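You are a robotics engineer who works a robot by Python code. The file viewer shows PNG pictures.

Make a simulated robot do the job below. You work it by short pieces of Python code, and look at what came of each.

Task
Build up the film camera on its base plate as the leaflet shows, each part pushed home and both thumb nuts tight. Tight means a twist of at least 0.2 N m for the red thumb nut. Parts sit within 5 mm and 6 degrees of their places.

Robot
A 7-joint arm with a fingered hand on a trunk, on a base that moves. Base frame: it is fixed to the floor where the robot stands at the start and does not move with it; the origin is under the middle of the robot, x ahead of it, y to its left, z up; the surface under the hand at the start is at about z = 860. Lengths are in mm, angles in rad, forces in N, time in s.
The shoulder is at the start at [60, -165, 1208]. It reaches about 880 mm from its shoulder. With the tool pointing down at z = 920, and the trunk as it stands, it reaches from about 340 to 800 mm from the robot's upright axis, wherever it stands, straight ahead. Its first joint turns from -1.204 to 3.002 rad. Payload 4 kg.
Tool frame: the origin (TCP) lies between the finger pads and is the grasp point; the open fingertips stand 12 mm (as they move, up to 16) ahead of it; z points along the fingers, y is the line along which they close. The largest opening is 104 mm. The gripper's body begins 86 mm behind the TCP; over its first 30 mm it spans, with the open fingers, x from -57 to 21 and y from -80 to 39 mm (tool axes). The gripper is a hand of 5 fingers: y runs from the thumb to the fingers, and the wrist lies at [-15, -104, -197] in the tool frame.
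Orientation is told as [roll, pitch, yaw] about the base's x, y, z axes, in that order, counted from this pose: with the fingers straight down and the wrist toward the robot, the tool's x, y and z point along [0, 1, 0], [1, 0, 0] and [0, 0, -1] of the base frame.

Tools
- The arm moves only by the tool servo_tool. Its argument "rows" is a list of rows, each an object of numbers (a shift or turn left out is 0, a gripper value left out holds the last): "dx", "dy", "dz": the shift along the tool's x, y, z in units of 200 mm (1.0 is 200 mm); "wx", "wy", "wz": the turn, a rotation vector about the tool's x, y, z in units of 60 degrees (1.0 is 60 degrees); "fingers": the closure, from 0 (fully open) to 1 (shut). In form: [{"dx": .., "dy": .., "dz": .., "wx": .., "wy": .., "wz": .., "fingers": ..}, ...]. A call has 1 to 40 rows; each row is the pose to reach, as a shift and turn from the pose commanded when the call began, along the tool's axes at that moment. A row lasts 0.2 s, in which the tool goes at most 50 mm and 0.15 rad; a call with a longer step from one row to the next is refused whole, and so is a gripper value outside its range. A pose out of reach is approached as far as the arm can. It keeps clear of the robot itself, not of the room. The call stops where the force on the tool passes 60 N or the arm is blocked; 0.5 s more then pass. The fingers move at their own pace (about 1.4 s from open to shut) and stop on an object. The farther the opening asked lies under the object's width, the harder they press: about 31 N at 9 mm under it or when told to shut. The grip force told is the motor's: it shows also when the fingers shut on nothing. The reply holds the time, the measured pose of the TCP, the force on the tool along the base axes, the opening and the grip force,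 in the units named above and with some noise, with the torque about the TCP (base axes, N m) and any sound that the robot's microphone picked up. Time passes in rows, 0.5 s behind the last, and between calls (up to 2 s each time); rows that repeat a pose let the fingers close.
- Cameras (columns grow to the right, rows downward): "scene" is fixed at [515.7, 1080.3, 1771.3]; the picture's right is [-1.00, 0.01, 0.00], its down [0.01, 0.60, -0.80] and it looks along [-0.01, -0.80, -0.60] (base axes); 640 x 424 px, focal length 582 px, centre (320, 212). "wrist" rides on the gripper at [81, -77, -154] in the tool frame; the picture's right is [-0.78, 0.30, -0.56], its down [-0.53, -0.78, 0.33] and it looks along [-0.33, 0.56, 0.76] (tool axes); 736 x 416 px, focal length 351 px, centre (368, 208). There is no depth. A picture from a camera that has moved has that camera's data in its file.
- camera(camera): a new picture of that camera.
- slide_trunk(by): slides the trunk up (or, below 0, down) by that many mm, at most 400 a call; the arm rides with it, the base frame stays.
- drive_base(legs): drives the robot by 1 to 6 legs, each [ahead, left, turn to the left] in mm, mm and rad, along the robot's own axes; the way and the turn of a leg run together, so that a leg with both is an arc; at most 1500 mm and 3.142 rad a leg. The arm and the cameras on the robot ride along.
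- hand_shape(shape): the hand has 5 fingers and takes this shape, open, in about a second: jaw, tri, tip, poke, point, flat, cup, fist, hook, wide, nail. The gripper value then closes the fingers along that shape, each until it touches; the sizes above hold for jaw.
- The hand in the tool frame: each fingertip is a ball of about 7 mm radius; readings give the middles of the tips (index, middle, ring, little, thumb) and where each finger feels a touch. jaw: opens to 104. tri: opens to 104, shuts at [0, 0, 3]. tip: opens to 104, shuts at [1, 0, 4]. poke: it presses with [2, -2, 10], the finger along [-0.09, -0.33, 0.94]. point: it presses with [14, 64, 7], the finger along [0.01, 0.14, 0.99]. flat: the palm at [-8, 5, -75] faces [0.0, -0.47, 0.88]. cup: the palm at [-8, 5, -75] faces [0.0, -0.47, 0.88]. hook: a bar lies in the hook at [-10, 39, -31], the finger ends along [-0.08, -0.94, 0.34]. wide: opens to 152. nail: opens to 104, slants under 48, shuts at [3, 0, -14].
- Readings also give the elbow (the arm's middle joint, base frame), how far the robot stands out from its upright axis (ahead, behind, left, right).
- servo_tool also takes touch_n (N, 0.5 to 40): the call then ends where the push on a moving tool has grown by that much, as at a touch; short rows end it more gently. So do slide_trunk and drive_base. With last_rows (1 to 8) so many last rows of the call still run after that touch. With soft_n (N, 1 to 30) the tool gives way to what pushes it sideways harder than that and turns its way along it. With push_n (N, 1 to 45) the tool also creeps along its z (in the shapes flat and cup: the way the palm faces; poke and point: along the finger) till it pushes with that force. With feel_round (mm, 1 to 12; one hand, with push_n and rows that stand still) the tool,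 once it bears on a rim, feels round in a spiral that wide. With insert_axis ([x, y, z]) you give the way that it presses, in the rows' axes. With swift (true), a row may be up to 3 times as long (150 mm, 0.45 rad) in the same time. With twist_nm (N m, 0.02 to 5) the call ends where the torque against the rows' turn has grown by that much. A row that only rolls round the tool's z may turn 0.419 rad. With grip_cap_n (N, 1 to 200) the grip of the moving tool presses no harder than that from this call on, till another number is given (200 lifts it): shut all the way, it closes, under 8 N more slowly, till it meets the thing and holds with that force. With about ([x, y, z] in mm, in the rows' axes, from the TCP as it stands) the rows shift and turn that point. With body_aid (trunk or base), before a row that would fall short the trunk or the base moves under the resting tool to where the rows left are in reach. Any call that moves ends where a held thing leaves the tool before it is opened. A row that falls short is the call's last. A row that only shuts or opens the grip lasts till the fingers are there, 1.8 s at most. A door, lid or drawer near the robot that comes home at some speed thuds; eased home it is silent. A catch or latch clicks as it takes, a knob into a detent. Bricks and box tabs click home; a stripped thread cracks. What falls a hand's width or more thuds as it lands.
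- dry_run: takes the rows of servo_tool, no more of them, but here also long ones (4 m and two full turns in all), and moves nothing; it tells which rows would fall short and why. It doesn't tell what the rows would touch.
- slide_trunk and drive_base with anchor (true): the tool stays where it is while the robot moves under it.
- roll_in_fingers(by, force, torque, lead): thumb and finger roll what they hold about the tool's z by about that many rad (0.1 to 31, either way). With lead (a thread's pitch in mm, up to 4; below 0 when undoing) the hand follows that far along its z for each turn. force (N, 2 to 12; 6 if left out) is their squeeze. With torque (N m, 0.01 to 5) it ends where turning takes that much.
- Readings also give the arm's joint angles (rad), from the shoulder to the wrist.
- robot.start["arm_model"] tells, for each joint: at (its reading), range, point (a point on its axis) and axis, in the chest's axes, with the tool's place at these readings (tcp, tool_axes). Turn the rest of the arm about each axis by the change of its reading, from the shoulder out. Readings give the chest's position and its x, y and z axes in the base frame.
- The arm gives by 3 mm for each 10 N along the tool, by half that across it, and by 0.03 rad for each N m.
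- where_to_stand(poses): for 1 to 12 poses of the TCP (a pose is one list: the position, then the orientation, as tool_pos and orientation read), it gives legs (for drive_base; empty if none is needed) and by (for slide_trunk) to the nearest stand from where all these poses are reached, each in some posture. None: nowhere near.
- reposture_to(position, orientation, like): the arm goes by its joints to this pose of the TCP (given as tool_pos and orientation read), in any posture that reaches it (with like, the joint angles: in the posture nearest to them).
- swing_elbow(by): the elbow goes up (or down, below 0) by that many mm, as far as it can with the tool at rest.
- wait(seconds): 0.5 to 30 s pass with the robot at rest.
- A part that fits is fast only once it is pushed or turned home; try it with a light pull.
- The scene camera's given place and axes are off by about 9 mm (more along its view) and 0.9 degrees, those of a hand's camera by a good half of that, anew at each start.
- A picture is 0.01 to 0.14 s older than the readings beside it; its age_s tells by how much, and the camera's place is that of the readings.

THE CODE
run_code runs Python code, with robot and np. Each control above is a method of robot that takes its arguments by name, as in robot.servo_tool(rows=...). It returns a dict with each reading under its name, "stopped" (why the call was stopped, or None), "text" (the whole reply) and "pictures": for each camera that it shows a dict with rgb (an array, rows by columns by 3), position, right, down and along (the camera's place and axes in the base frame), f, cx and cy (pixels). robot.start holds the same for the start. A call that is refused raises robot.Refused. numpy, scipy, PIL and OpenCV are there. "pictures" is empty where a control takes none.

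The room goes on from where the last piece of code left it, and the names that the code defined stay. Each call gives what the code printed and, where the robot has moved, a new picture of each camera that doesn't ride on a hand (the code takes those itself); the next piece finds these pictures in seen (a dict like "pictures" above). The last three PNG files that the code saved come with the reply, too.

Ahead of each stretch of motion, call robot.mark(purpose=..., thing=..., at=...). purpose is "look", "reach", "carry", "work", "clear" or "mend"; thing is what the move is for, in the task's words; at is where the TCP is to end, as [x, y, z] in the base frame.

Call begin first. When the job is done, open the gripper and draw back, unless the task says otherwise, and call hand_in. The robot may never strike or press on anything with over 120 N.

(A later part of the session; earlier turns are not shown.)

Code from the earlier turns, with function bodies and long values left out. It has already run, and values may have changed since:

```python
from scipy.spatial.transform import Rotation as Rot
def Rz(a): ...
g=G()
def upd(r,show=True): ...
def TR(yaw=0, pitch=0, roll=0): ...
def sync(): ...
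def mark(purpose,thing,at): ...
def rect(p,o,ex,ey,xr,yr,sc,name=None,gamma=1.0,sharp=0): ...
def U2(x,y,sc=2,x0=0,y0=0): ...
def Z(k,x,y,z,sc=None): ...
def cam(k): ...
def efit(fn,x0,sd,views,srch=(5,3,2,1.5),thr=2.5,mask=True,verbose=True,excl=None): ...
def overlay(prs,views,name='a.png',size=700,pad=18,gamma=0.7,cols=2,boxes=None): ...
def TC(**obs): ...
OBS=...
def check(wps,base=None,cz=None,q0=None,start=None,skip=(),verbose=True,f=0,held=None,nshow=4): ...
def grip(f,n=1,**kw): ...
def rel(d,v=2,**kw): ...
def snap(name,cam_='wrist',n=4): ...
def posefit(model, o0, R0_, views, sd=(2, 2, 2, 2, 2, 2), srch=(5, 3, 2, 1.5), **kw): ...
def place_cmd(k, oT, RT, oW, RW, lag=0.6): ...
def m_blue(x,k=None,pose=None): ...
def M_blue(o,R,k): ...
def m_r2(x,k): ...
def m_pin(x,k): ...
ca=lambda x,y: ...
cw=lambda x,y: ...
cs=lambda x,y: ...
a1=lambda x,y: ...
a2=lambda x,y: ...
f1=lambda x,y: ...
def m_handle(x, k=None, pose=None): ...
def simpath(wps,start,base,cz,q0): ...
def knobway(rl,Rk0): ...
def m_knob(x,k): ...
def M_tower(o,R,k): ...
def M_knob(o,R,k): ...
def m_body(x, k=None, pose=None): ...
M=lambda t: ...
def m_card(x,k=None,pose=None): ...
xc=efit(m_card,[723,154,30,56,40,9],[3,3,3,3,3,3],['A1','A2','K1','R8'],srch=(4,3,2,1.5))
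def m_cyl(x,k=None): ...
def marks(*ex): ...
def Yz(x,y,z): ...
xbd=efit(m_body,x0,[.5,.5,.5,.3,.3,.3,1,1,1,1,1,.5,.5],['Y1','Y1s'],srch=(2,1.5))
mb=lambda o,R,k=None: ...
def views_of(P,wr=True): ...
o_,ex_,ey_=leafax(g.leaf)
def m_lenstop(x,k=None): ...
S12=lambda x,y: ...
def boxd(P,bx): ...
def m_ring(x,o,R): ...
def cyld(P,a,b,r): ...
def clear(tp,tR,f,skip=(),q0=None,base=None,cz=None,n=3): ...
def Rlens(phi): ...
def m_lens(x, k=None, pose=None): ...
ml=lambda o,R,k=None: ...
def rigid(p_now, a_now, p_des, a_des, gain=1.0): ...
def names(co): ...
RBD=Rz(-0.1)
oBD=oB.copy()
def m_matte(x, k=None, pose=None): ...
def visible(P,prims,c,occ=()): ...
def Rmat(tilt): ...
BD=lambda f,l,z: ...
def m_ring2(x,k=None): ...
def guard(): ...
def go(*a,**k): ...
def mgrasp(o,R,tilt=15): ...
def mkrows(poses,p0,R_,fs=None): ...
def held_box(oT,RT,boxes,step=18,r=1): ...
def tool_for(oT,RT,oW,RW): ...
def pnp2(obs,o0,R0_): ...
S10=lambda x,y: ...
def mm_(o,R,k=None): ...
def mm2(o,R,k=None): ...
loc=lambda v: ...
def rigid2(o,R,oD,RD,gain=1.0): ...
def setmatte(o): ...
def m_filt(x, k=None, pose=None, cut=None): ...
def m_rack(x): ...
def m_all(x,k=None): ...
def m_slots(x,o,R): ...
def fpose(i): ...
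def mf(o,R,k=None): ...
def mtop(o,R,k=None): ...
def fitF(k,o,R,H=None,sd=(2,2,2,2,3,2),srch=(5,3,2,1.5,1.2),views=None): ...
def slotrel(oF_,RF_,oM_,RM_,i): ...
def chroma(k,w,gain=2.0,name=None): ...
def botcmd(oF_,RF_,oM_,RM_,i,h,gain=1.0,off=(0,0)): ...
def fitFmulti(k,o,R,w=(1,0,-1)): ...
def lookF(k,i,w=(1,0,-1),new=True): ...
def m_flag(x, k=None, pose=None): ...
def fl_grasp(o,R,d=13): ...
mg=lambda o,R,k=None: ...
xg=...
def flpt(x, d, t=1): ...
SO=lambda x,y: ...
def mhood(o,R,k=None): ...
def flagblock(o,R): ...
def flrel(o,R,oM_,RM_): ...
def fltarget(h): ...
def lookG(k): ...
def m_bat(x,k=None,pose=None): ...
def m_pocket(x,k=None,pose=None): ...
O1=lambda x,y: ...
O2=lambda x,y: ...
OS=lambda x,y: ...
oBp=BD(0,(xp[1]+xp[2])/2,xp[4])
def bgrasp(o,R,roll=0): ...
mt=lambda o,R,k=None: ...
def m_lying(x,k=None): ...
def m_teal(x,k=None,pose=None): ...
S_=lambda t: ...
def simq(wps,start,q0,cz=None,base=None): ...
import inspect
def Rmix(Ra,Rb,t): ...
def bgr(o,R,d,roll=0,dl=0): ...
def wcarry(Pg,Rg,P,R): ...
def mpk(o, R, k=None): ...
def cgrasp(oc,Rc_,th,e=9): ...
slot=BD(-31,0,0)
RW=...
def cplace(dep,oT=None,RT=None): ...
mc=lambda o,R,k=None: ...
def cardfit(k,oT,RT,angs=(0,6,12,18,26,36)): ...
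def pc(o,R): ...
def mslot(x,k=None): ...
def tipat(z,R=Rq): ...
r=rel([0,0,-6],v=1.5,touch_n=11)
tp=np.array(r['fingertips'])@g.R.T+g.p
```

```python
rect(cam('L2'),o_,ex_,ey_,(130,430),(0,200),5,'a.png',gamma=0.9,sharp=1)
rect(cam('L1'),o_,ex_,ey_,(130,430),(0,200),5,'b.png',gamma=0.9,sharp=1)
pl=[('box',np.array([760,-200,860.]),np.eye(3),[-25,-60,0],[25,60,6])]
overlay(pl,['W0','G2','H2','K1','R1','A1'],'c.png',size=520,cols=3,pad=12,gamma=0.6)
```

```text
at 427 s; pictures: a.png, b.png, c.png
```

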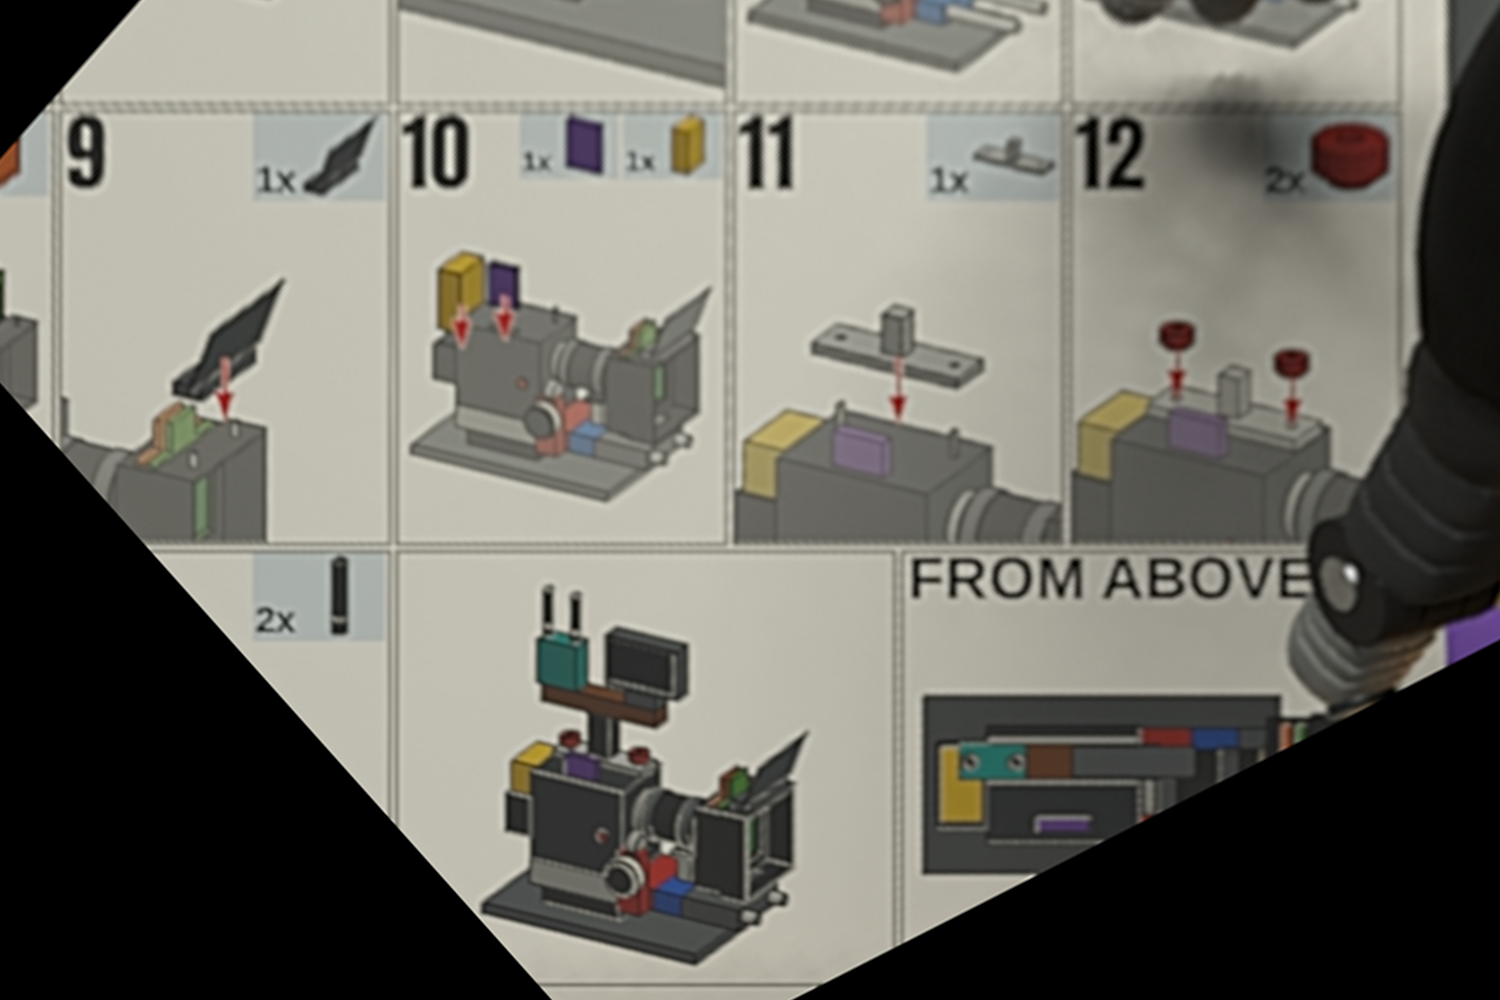

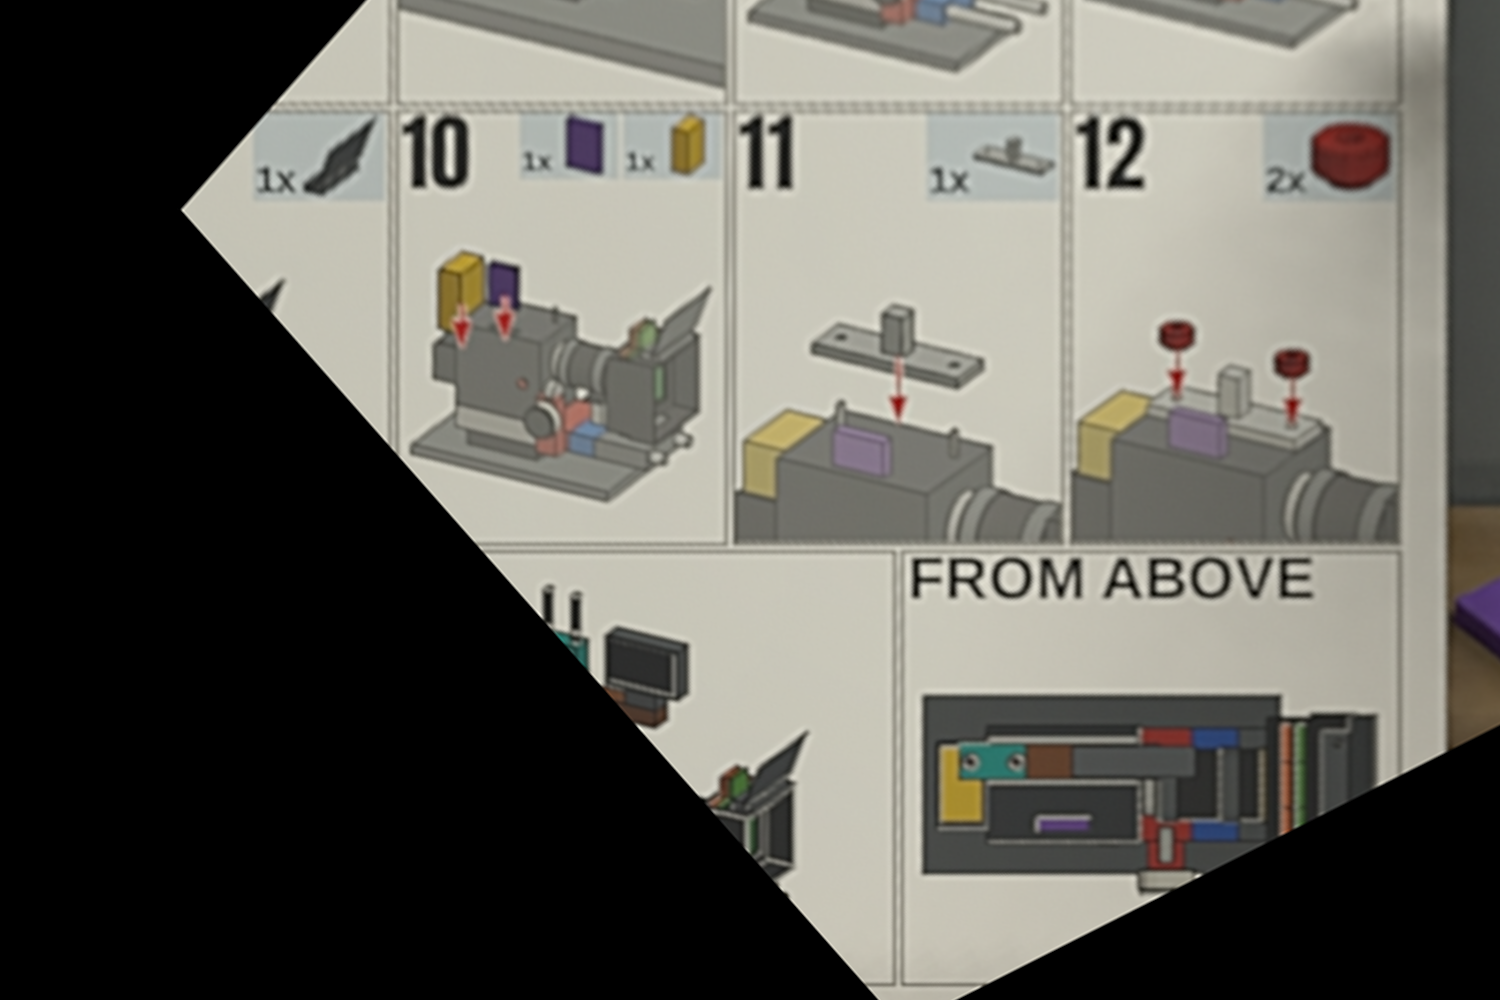

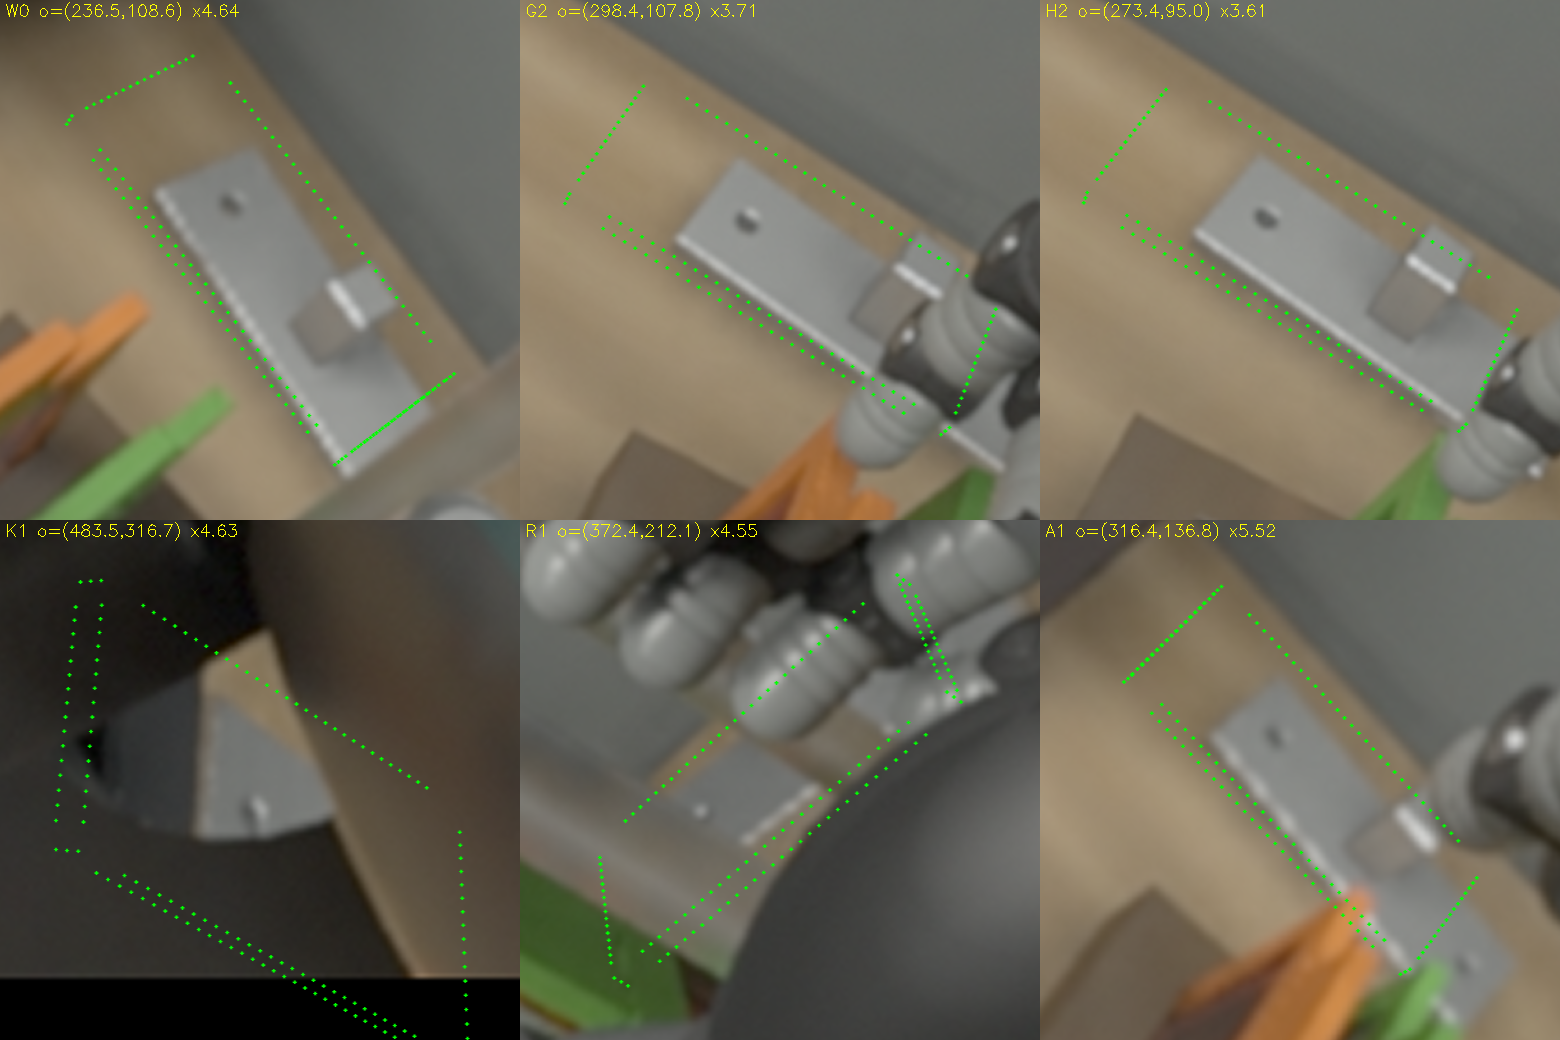

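```python
def m_top(x,k=None,pose=None):
    f,l,yaw,L,W,t,pw,ph=x; o,R=(np.array([f,l,860.]),Rz(yaw)) if pose is None else pose
    return [('box',o,R,[-W/2,-L/2,0],[W/2,L/2,t]),('box',o,R,[-pw/2,-pw/2,t],[pw/2,pw/2,t+ph])]
x0=np.array([757,-230,-5,120,33,6,15,28.])
overlay(m_top(x0),['W0','G2','H2','H1','R1','A1'],'c.png',size=520,cols=3,pad=12,gamma=0.6)
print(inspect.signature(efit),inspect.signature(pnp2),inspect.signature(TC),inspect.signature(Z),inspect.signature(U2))
```

```text
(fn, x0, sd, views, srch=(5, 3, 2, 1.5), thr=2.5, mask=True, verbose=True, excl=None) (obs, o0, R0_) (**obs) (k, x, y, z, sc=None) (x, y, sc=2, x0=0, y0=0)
at 427 s; pictures: c.png
```

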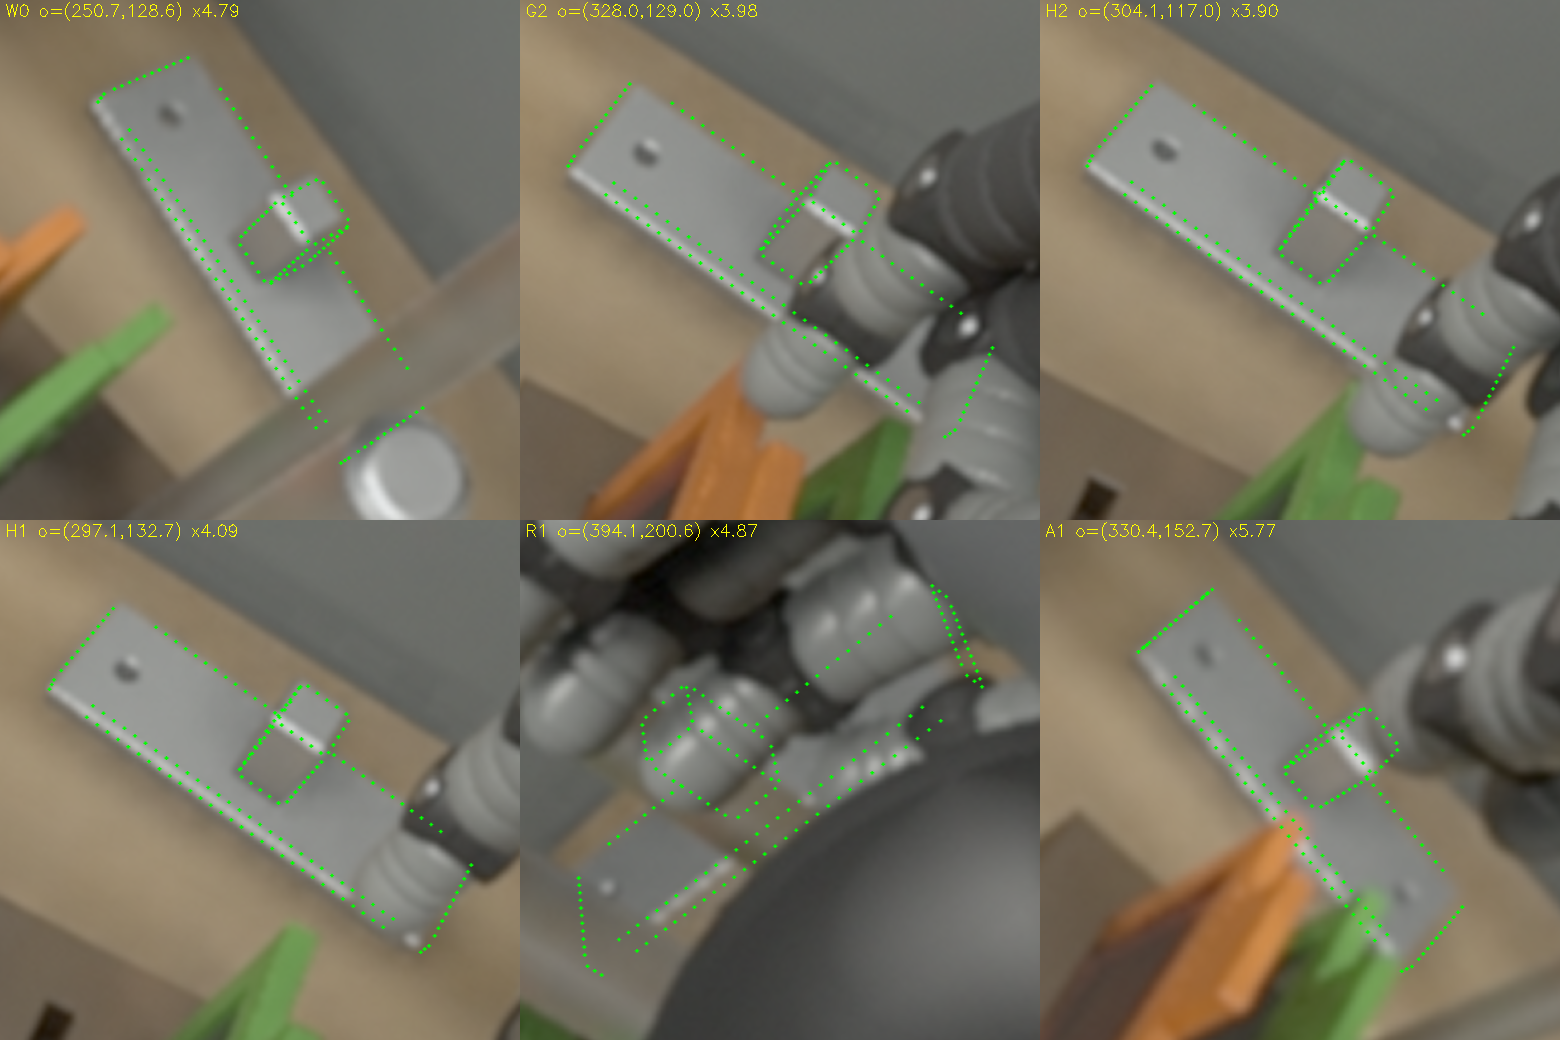

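```python
xtp=efit(m_top,np.array([756,-229,-6,119,34,6,15.5,28.]),(3,3,2,3,2,1.5,1.5,3),['W0','G2','H2','H1','A1','G1'],srch=(4,3,2,1.5))
overlay(m_top(xtp),['W0','G2','H2','H1','G1','A1'],'c.png',size=520,cols=3,pad=12,gamma=0.6)
def hit(k,u,v,z=860):
    c=cam(k); d=c['along']+c['right']*(u-c['cx'])/c['f']+c['down']*(v-c['cy'])/c['f']; return c['position']+d*(z-c['position'][2])/d[2]
print(cam('H1').keys())
for (x,y) in [(170,0),(330,100),(480,185)]: print(hit('H1',297.1+x/4.09,132.7+y/4.09).round(1))
for (x,y) in [(230,0),(430,275)]: print(hit('W0',250.7+x/4.79,128.6+y/4.79).round(1))
print(hit('H1',297.1+127/4.09,132.7+147/4.09,866).round(1))
```

```text
fit [758.57, -229.0, -4.91, 117.83, 37.93, 0.76, 15.35, 30.15] 
 +- [0.27, 0.14, 0.26, 0.4, 0.32, 0.37, 0.26, 0.44] {'W0': 149, 'G2': 117, 'H2': 143, 'H1': 145, 'A1': 160, 'G1': 127} rms 0.75
dict_keys(['position', 'right', 'down', 'along', 'f', 'cx', 'cy', 'age_s', 'rgb', 'flt', 'tp', 'tR', 'cam', 'tips', 'nom', 'mask', 'gim', 'name'])
[ 818.7 -170.6  860. ]
[ 819.  -225.3  860. ]
[ 822.2 -277.2  860. ]
[ 805.1 -161.3  860. ]
[ 801.6 -262.1  860. ]
[ 761.1 -182.9  866. ]
at 427 s; pictures: c.png
```

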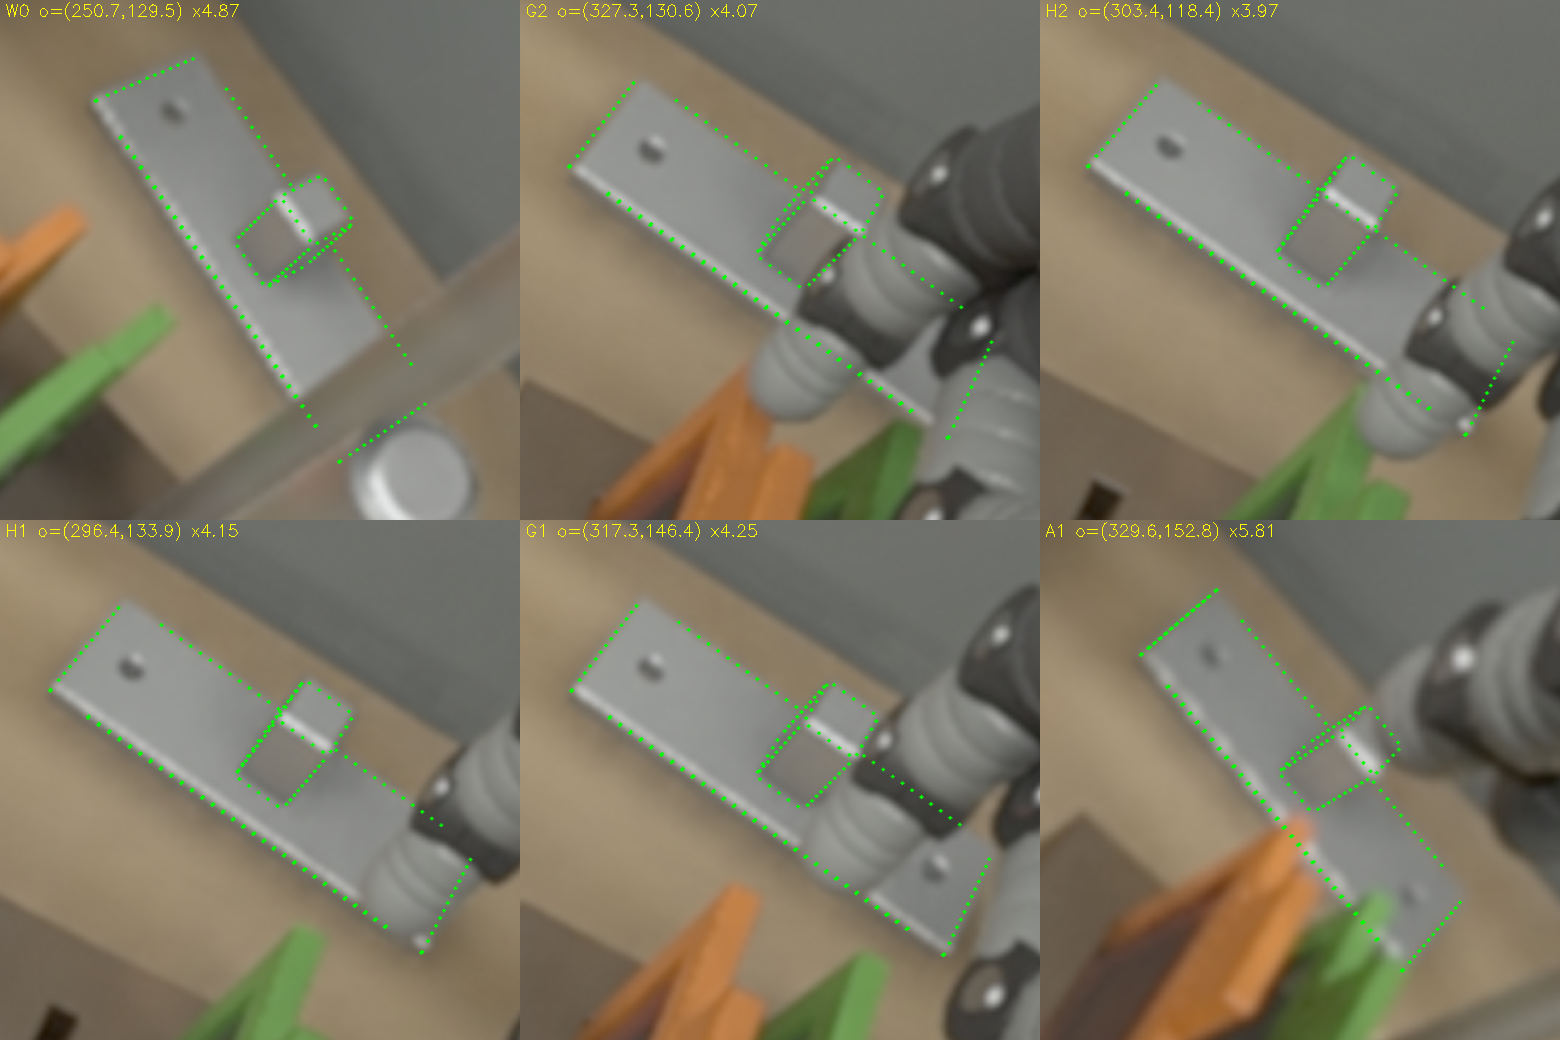

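```python
OBS.pop('card'); OBS['card']=([461,365,1040],[472,406,1067])
xtp=np.array([756.3,-229,-5,118,34,6,15.3,25.5])
OBS['top']=(np.array([756.3,-229,860.]),Rz(-5),[-17,-59,0],[17,59,7])
def tgrasp(o,R): 
    Rt=R@TR(0,2.5,0); return o+R@[0,0,21.5]-Rt@[0.5,0,3.3],Rt
Pt,Rt=tgrasp(np.array([756.3,-229,860.]),Rz(-5))
g.shape='tip'
Pup=np.array([490,385,1135.]); Rup=TR(80,0,20)
q1=check([(g.cp+[0,0,30],g.cR),(Pup,Rup)],f=1,skip=('card',))
Ht=Pt+[-14,0,55]
wt=[(np.array([590,250,1180]),TR(55,0,5)),(np.array([680,-30,1090]),TR(15,3,0)),(Ht+[-15,30,40],Rt),(Ht,Rt)]
q2=check(wt,start=(Pup,Rup),q0=q1,f=0.5); print(simq(wt,(Pup,Rup),q1))
q3=check([(Pt,Rt)],start=(Ht,Rt),q0=q2,f=0.66,skip=('top',))
oTP=BD(17.6,0,0); print(oTP, xbd[-3:])
Pp,Rp_=tgrasp(oTP,RBD)
oTt,RTt=Rt.T@(np.array([756.3,-229,860.])-Pt),Rt.T@Rz(-5)
Htop=held_box(oTt,RTt,[([-17,-59,0],[17,59,6])])
wb=[(Pt+[-25,10,80],Rt),(np.array([660,-40,1110]),TR(10,2.5,0)),(np.array([620,200,1165]),TR(12,2.5,0)),(Pp+[20,-20,75],Rp_),(Pp+[0,0,30],Rp_)]
q4=check(wb,start=(Pt,Rt),q0=q3,f=0.86,held=Htop,skip=('top',)); print(simq(wb,(Pt,Rt),q3))
check([(Pp,Rp_)],start=wb[-1],q0=q4,f=0.7)
g.shape='nail'
```

```text
ik err 0.000 margin (0.78, 2) q [ 1.47  0.47 -1.54  1.66  1.79 -0.89  0.06] elbow [ 495.  -47. 1321.]
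    arm [('stud1', 54, 22, 0.0), ('body', 69, 22, 0.0), ('flag', 72, 12, 0.0), ('ring', 79, 22, 0.0)]
    hand [('body', 19, 52, 0.0), ('stud2', 24, 44, 0.0), ('stud1', 36, 57, 0.0), ('bat', 52, 1, 0.0)]
ik err 0.000 margin (0.55, 4) q [ 1.27  1.23 -1.89  1.19  1.19 -0.36  0.72] elbow [ 362. -267. 1307.]
    arm [('wall', 64, 22, 0.97), ('leaf2_10', 87, 22, 0.97), ('leaf2_11', 88, 22, 0.97), ('leaf2_9', 88, 22, 0.97)]
    hand [('wall', 12, 5, 0.97), ('flag', 43, 52, 0.34), ('rack', 49, 52, 0.97), ('top', 62, 0, 0.97)]
(array([ 1.27641003,  1.22542928, -1.89150575,  1.187867  ,  1.18921174,
       -0.35698724,  0.72116615]), {'err': np.float64(0.0), 'm': np.float64(0.55), 'j': 4, 'step': np.float64(0.12), 'q2': np.float64(1.36), 'q6': np.float64(0.36), 'n': 23})
ik err 0.000 margin (0.65, 3) q [ 1.16  1.08 -1.91  0.96  1.37 -0.23  0.6 ] elbow [ 390. -235. 1275.]
    arm [('wall', 50, 22, 0.75), ('rack', 70, 22, 0.75), ('leaf2_10', 84, 16, 0.75), ('leaf2_9', 84, 16, 0.75)]
    hand [('wall', 0, 5, 0.75), ('table', 13, 52, 0.75), ('rack', 37, 57, 0.75), ('leaf2_10', 82, 48, 0.75)]
[ 515.34384014  385.36327536 1039.89518268] [ 17.16626497 -45.43769038  44.62091211]
ik err 0.000 margin (0.32, 6) q [ 1.53  0.13 -1.72  1.79  0.85 -1.68  1.94] elbow [ 494.   67. 1334.]
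    arm [('wall', 53, 22, 0.0), ('rack', 80, 22, 0.0), ('leaf2_10', 88, 16, 0.0), ('leaf2_11', 89, 22, 0.0)]
    hand [('wall', 5, 5, 0.0), ('table', 24, 52, 0.0), ('card', 29, 52, 0.97), ('body', 42, 52, 0.97)]
    held [('table', 10, 0, 0.0), ('stud1', 16, 4, 0.97), ('stud2', 16, 20, 0.97), ('wall', 25, 26, 0.0)]
(array([ 1.53087575,  0.13371409, -1.71856895,  1.79183498,  0.85585535,
       -1.680379  ,  1.94108269]), {'err': np.float64(0.0), 'm': np.float64(0.32), 'j': 6, 'step': np.float64(0.14), 'q2': np.float64(1.41), 'q6': np.float64(0.23), 'n': 25})
ik err 0.000 margin (0.33, 6) q [ 1.48  0.13 -1.76  1.77  0.8  -1.65  1.96] elbow [ 492.   68. 1317.]
    arm [('card', 66, 22, 0.67), ('stud1', 83, 22, 0.67), ('body', 92, 22, 0.67), ('stud2', 94, 22, 0.67)]
    hand [('card', 8, 53, 0.67), ('body', 12, 52, 0.67), ('stud2', 36, 0, 0.67), ('stud1', 36, 52, 0.67)]
at 427 s; pictures: none, as the robot has not moved
```

```python
mark('clear','card',Pup)
r=go([(g.cp+[0,0,30],g.cR),(Pup,Rup)],v=30,f=0.3,fspan=(0.4,1))
upd(robot.hand_shape(shape='tip')); g.shape='tip'; g.f=0; sync()
snap('D0s','scene',6); snap('D0')
mark('reach','top plate',Ht)
Ht=Pt+[-18,0,50]
wt=[(np.array([590,250,1185]),TR(55,0,5)),(np.array([680,-30,1090]),TR(15,3,0)),(Ht+[-20,35,40],Rt),(Ht,Rt)]
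r=go(wt,f=0.7,v=40,fspan=(0,0.6))
snap('D1')
mtp=lambda o,R,k=None:m_top(xtp,k,(o,R))
overlay(mtp(np.array([756.3,-229,860.]),Rz(-5)),['D1'],'a.png',size=900,cols=1,pad=40,gamma=0.6)
overlay(mc(slot+RW@[-xc[3]/2+30,0,0],RW)+mt(oBp,RBD),['D0','D0s'],'b.png',size=700,cols=2,pad=14,gamma=0.6)
print(g.q)
```

```text
t 429.7 p [ 487.8  381.4 1132.1] rpy [19.9  0.5 80.1] F [-1.3 -0.1  0.4] T [ 0.   -0.01  0.  ] open 75.3 grip 0.0 | stop: None
    joints allow a turn about the tool's z of: [3.491, -1.92] | stops so far: 1
t 430.6 p [ 488.   381.3 1132.2] rpy [19.9  0.5 80.1] F [0.5 0.9 0.1] T [ 0.01 -0.02 -0.01] open 97.9 grip 0.1 | stop: None
    stops so far: 1
t 439.1 p [ 737.1 -227.3  937.8] rpy [-0.2 -2.2 -5.1] F [ 0.2  0.3 -0.7] T [0.01 0.01 0.  ] open 31.0 grip 0.3 | stop: None
    joints allow a turn about the tool's z of: [1.92, 0.0] | stops so far: 1
[ 1.26   1.248 -1.864  1.246  1.07  -0.384  0.826]
at 439 s; pictures: scene, a.png, b.png
```

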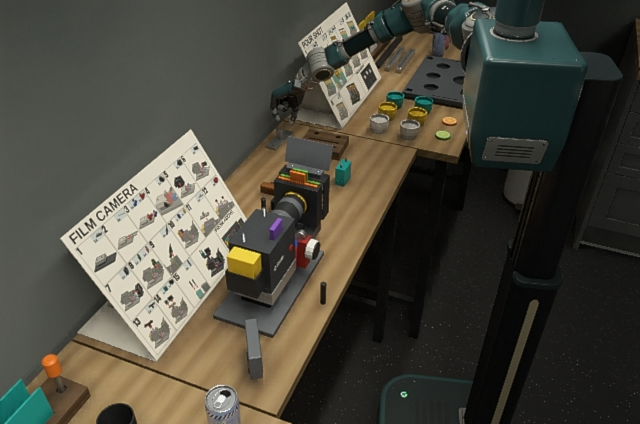

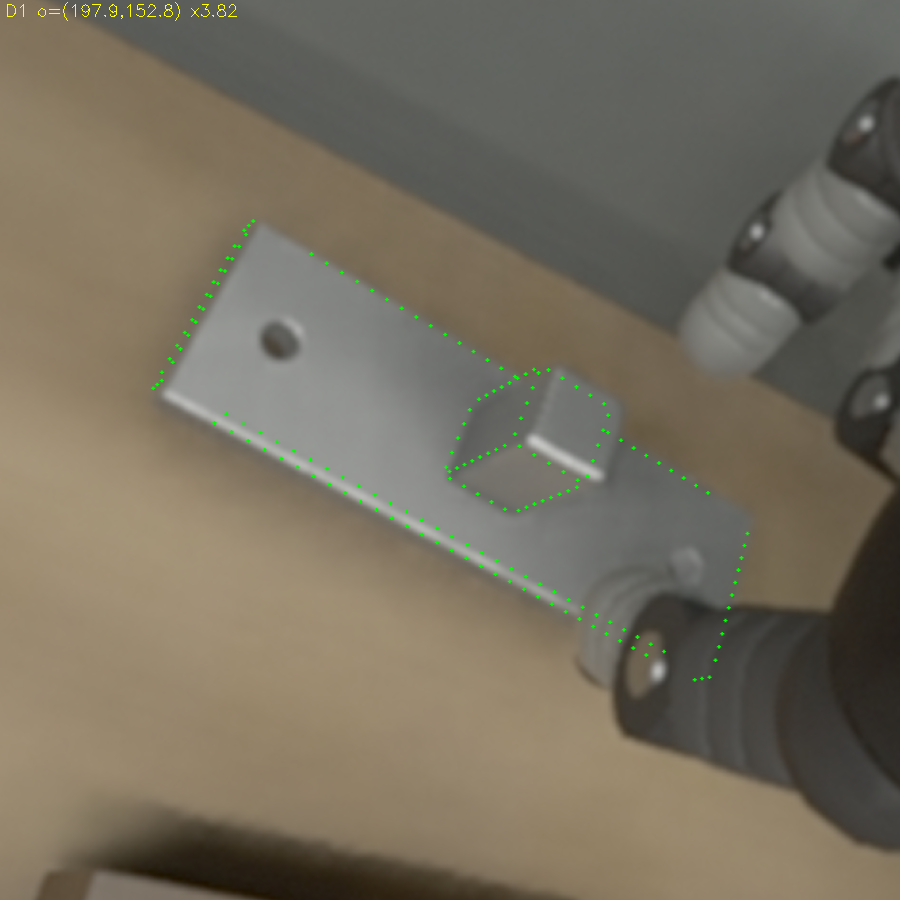

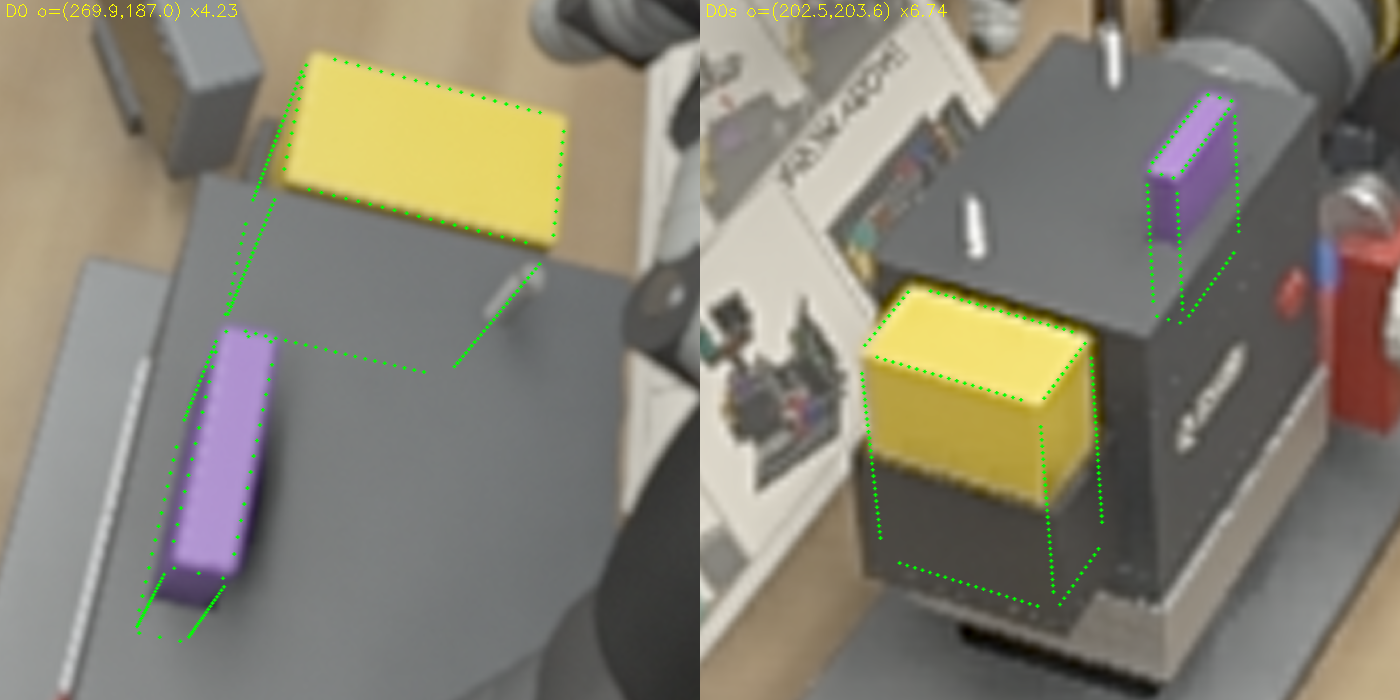

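```python
print(m_body(xbd,None,(oBD,RBD)))
```

```text
[('box', array([ 497.74386694,  385.39399314, 1039.89518268]), array([[ 0.99999848,  0.00174533,  0.        ],
       [-0.00174533,  0.99999848, -0.        ],
       [-0.        ,  0.        ,  1.        ]]), [np.float64(-44.922656902263554), np.float64(-59.989760275867845), np.float64(-109.79006494733522)], [np.float64(44.922656902263554), np.float64(59.989760275867845), 0]), ('box', array([ 497.74386694,  385.39399314, 1039.89518268]), array([[ 0.99999848,  0.00174533,  0.        ],
       [-0.00174533,  0.99999848, -0.        ],
       [-0.        ,  0.        ,  1.        ]]), [np.float64(-33.99378457690313), np.float64(59.989760275867845), np.float64(-90.63298390471682)], [np.float64(33.99378457690313), np.float64(99.36573211538037), np.float64(-41.35752694975935)]), ('sil', array([ 514.83080208,  339.92641119, 1039.89518268]), array([ 514.83080208,  339.92641119, 1057.89518268]), 2.6), ('sil', array([ 514.98798391,  429.98487652, 1039.89518268]), array([ 514.98798391,  429.98487652, 1057.89518268]), 2.6)]
at 439 s; pictures: none, as the robot has not moved
```

```python
def m_top(x,k=None,pose=None):
    f,l,yaw,L,W,t,pw,ph,hs,hr=x; o,R=(np.array([f,l,860.]),Rz(yaw)) if pose is None else pose
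    return [('box',o,R,[-W/2,-L/2,t-0.3],[W/2,L/2,t]),('box',o,R,[-pw/2,-pw/2,t],[pw/2,pw/2,t+ph])]+[('circ',o+R@[0,s*hs,t],R[:,2],hr) for s in(-1,1)]
xtp=efit(m_top,np.array([756,-230,-5,116,34,6,15.3,27.,45,3.5]),(3,3,2,3,2,2,1.5,3,0.3,0.5),['D1','W0','G2','H1','A1','G1'],srch=(3,2,1.5))
x1=efit(m_top,xtp,(3,3,2,1,1,.3,.5,1,0.2,0.5),['D1'],srch=(3,2,1.5))
overlay(m_top(x1),['D1'],'a.png',size=1000,cols=1,pad=14,gamma=0.8)
for (x,y) in [(85,10),(680,335),(835,420)]: print(hit('D1',197.9+x/3.82,152.8+y/3.82).round(1))
```

```text
fit [756.0, -229.01, -5.03, 116.11, 37.18, 3.93, 14.62, 30.98, 45.0, 3.5] 
 +- [0.32, 0.16, 0.23, 0.38, 0.24, 0.5, 0.28, 0.49, 0.6, 1.0] {'D1': 140, 'W0': 141, 'G2': 105, 'H1': 133, 'A1': 145, 'G1': 116} rms 0.78
fit [756.21, -230.09, -4.76, 117.44, 36.97, 4.01, 15.2, 30.43, 45.0, 3.5] 
 +- [0.29, 0.37, 0.28, 0.69, 0.3, 0.59, 0.33, 0.6, 0.4, 1.0] {'D1': 145} rms 0.41
[ 804.  -130.2  860. ]
[ 803.2 -266.5  860. ]
[ 802.8 -312.1  860. ]
at 439 s; pictures: a.png
```

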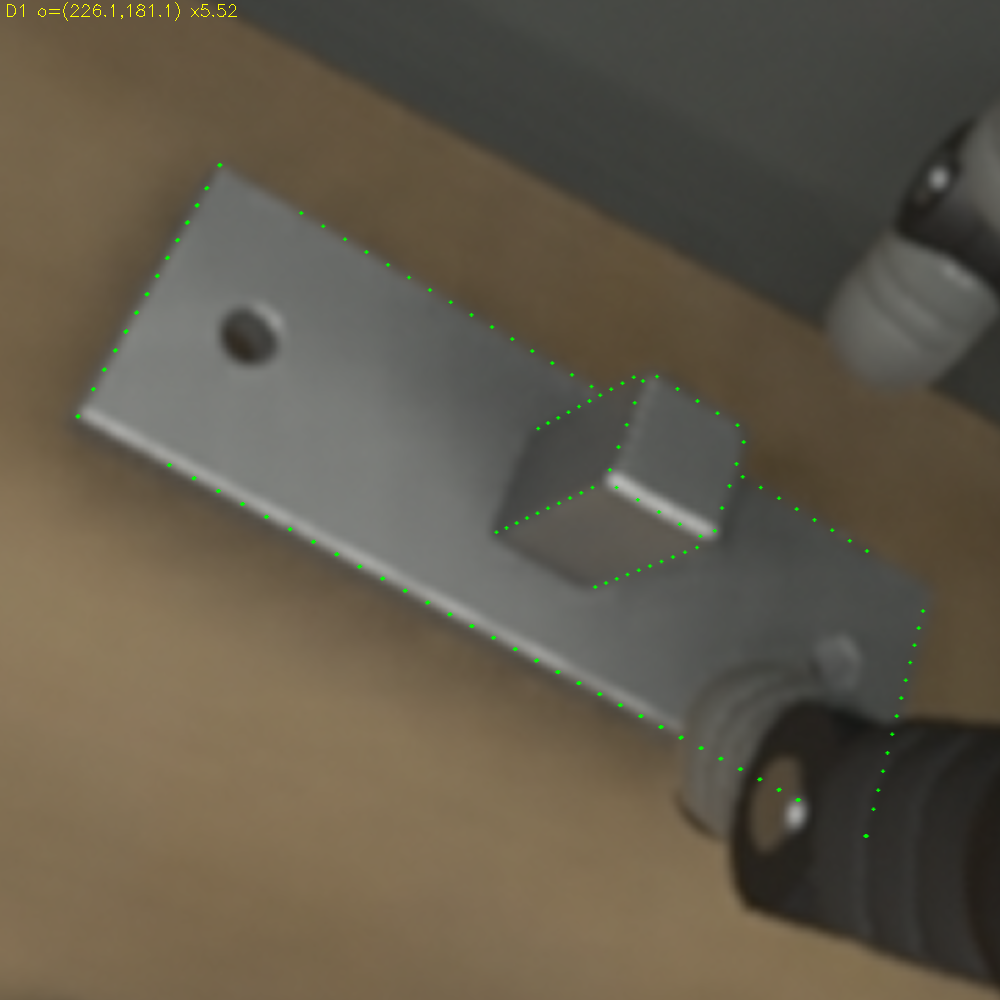

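```python
for z in (864,866,868):
    h1=hit('D1',226.1+252/5.52,181.1+333/5.52,z); h2=hit('D1',226.1+837/5.52,181.1+660/5.52,z)
    print(z,h1.round(1),h2.round(1),np.linalg.norm(h1-h2).round(1),((h1+h2)/2).round(1),np.degrees(np.arctan2(-(h1-h2)[0],(h1-h2)[1])).round(2))
print(hit('D1',226.1+678/5.52,181.1+456/5.52,894.4).round(1))
print(m_flag(xg)[2:], )
```

```text
864 [ 760.8 -184.9  864. ] [ 753.8 -277.2  864. ] 92.6 [ 757.3 -231.   864. ] -4.37
866 [ 759.9 -184.4  866. ] [ 753.  -275.9  866. ] 91.7 [ 756.5 -230.2  866. ] -4.37
868 [ 759.1 -184.   868. ] [ 752.1 -274.6  868. ] 90.9 [ 755.6 -229.3  868. ] -4.37
[ 756.1 -230.2  894.4]
[('circ', array([ 417.83173589, -169.8977402 ,  870.61831329]), array([0., 0., 1.]), np.float64(2.9356101730127495)), ('circ', array([ 480.32504771, -155.48807475,  870.61831329]), array([0., 0., 1.]), np.float64(2.9356101730127495))]
at 439 s; pictures: none, as the robot has not moved
```

```python
def m_top(x,k=None,pose=None):
    f,l,yaw,L,W,t,pw,ph,hs,hr=x; o,R=(np.array([f,l,860.]),Rz(yaw)) if pose is None else pose
    return [('box',o,R,[-W/2,-L/2,t-1.5],[W/2,L/2,t]),('box',o,R,[-pw/2,-pw/2,t],[pw/2,pw/2,t+ph])]+[('circ',o+R@[0,s*hs,t+0.3],R[:,2],hr) for s in(-1,1)]
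xtp=efit(m_top,np.array([755.6,-229.4,-4.5,115,35,8,15.2,27.,45,3.3]),(1,1,1,3,2,0.2,1,1,0.1,0.5),['D1'],srch=(2.5,2,1.5))
mtp=lambda o,R,k=None:m_top(xtp,k,(o,R))
otp=np.array([xtp[0],xtp[1],860.]); Rtp=Rz(xtp[2])
Rt=Rtp@TR(0,2.8,0); Pt=otp+[0,0,23]-Rt@[0.5,0,3.3]
mark('reach','top plate',Pt)
r=go([(Pt+[-1,0,24],Rt),(Pt,Rt)],v=12,rnd=10,touch_n=3)
snap('D2')
o2,R2=posefit(mtp,otp,Rtp,['D2'],sd=(2,2,0.7,0.3,0.3,1.5),srch=(3,2,1.5))
tp=np.array(r['fingertips'])@g.R.T+g.p; print(o2,((tp-o2)@R2).round(1)[[0,4]])
overlay(mtp(o2,R2),['D1','D2'],'a.png',size=800,cols=2,pad=14,gamma=0.7)
```

```text
fit [754.66, -228.61, -4.64, 115.69, 36.08, 8.02, 15.11, 29.33, 45.04, 3.27] 
 +- [0.22, 0.25, 0.28, 0.53, 0.3, 0.39, 0.3, 0.53, 0.18, 0.22] {'D1': 169} rms 0.52
t 442.3 p [ 751.7 -227.8  887.6] rpy [-0.2 -2.9 -4.6] F [ 0.4 -1.4  0.3] T [-0.01 -0.05  0.02] open 31.0 grip 0.1 | stop: None
    joints allow a turn about the tool's z of: [0.0, 0.0] | stops so far: 1
fit [-1.31, -0.15, 0.66, -0.11, 0.14, -0.04] 
 +- [0.32, 0.23, 0.55, 0.5, 0.39, 0.38] {'D2': 140} rms 0.56
[ 753.35386079 -228.76355602  860.66168654] [[ 20.4   0.7  24. ]
 [-25.    1.1  23.1]]
at 442 s; pictures: scene, a.png
```

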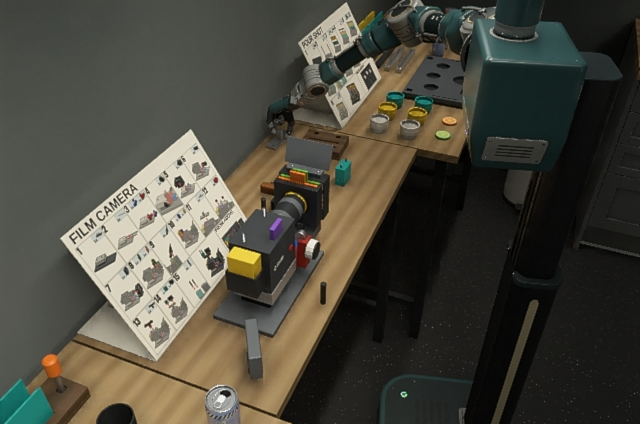

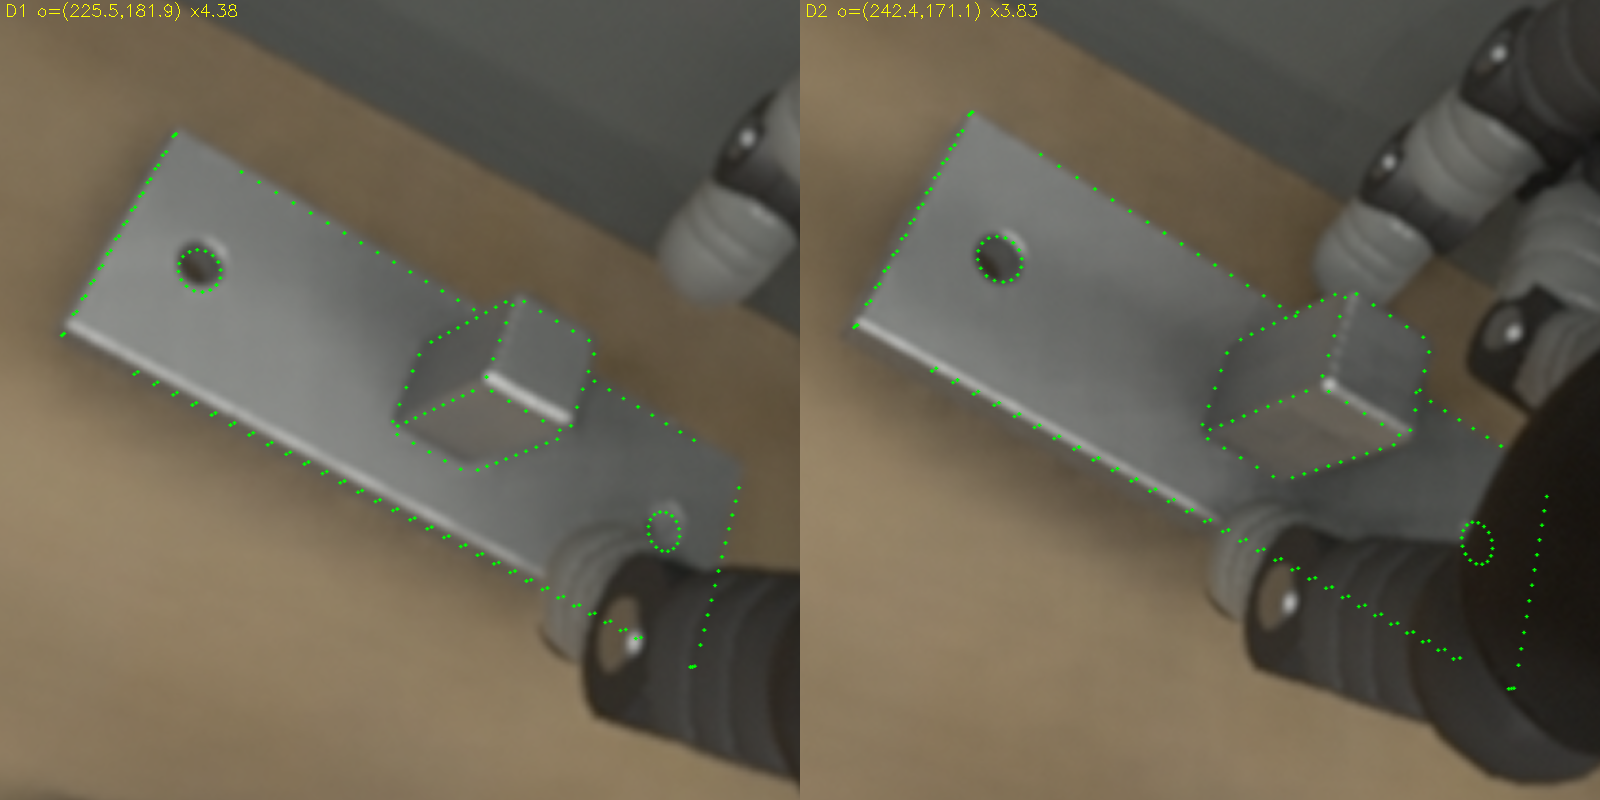

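```python
r=go([(g.cp+Rtp@[2.0,-0.8,-0.8],g.cR)],v=3,ease=False,nmin=1,touch_n=4)
r=grip(1.0,n=2,grip_cap_n=14)
snap('D3')
o3,R3=posefit(mtp,o2,R2,['D3'],sd=(2,2,0.7,0.5,0.5,2),srch=(3,2,1.5))
tp=np.array(r['fingertips'])@g.R.T+g.p; print(o3,Rot.from_matrix(R3).as_rotvec(degrees=True),((tp-o3)@R3).round(1)[[0,4]])
print([None if t is None else ((g.p+g.R@np.array(t)-o3)@R3).round(1) for t in (r.get('touch') or [])])
overlay(mtp(o3,R3),['D3'],'a.png',size=800,cols=1,pad=14,gamma=0.7)
```

```text
t 443.0 p [ 753.  -229.7  885.4] rpy [-0.2 -2.9 -4.6] F [-0.2  0.5  1.2] T [-0.02  0.    0.01] open 31.0 grip 0.1 | stop: None
    joints allow a turn about the tool's z of: [0.0, 0.0] | stops so far: 1
t 444.9 p [ 753.4 -229.2  886.3] rpy [-0.2 -2.9 -4.6] F [0.1 0.1 0.1] T [ 0.03 -0.02 -0.02] open 8.7 grip 13.6 | stop: None
    mean force: [0.0, -0.23, 0.21] | touch: [[4.2, 5.3, 3.9], -, -, -, [1.3, -10.4, 2.9]] | joints allow a turn about the tool's z of: [0.0, 0.0] | stops so far: 1
fit [-1.19, 0.31, -0.23, 0.41, 0.15, 0.35] 
 +- [0.49, 0.48, 0.9, 0.89, 0.79, 0.72] {'D3': 73} rms 0.85
[ 752.16842042 -228.45716967  860.43229613] [ 0.28899608  0.30444376 -4.33060145] [[ 11.5   3.7  21.4]
 [-13.9  -0.9  22.2]]
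[array([ 6.7,  3.7, 22.2]), None, None, None, array([-9.1,  0.8, 22.4])]
at 445 s; pictures: scene, a.png
```

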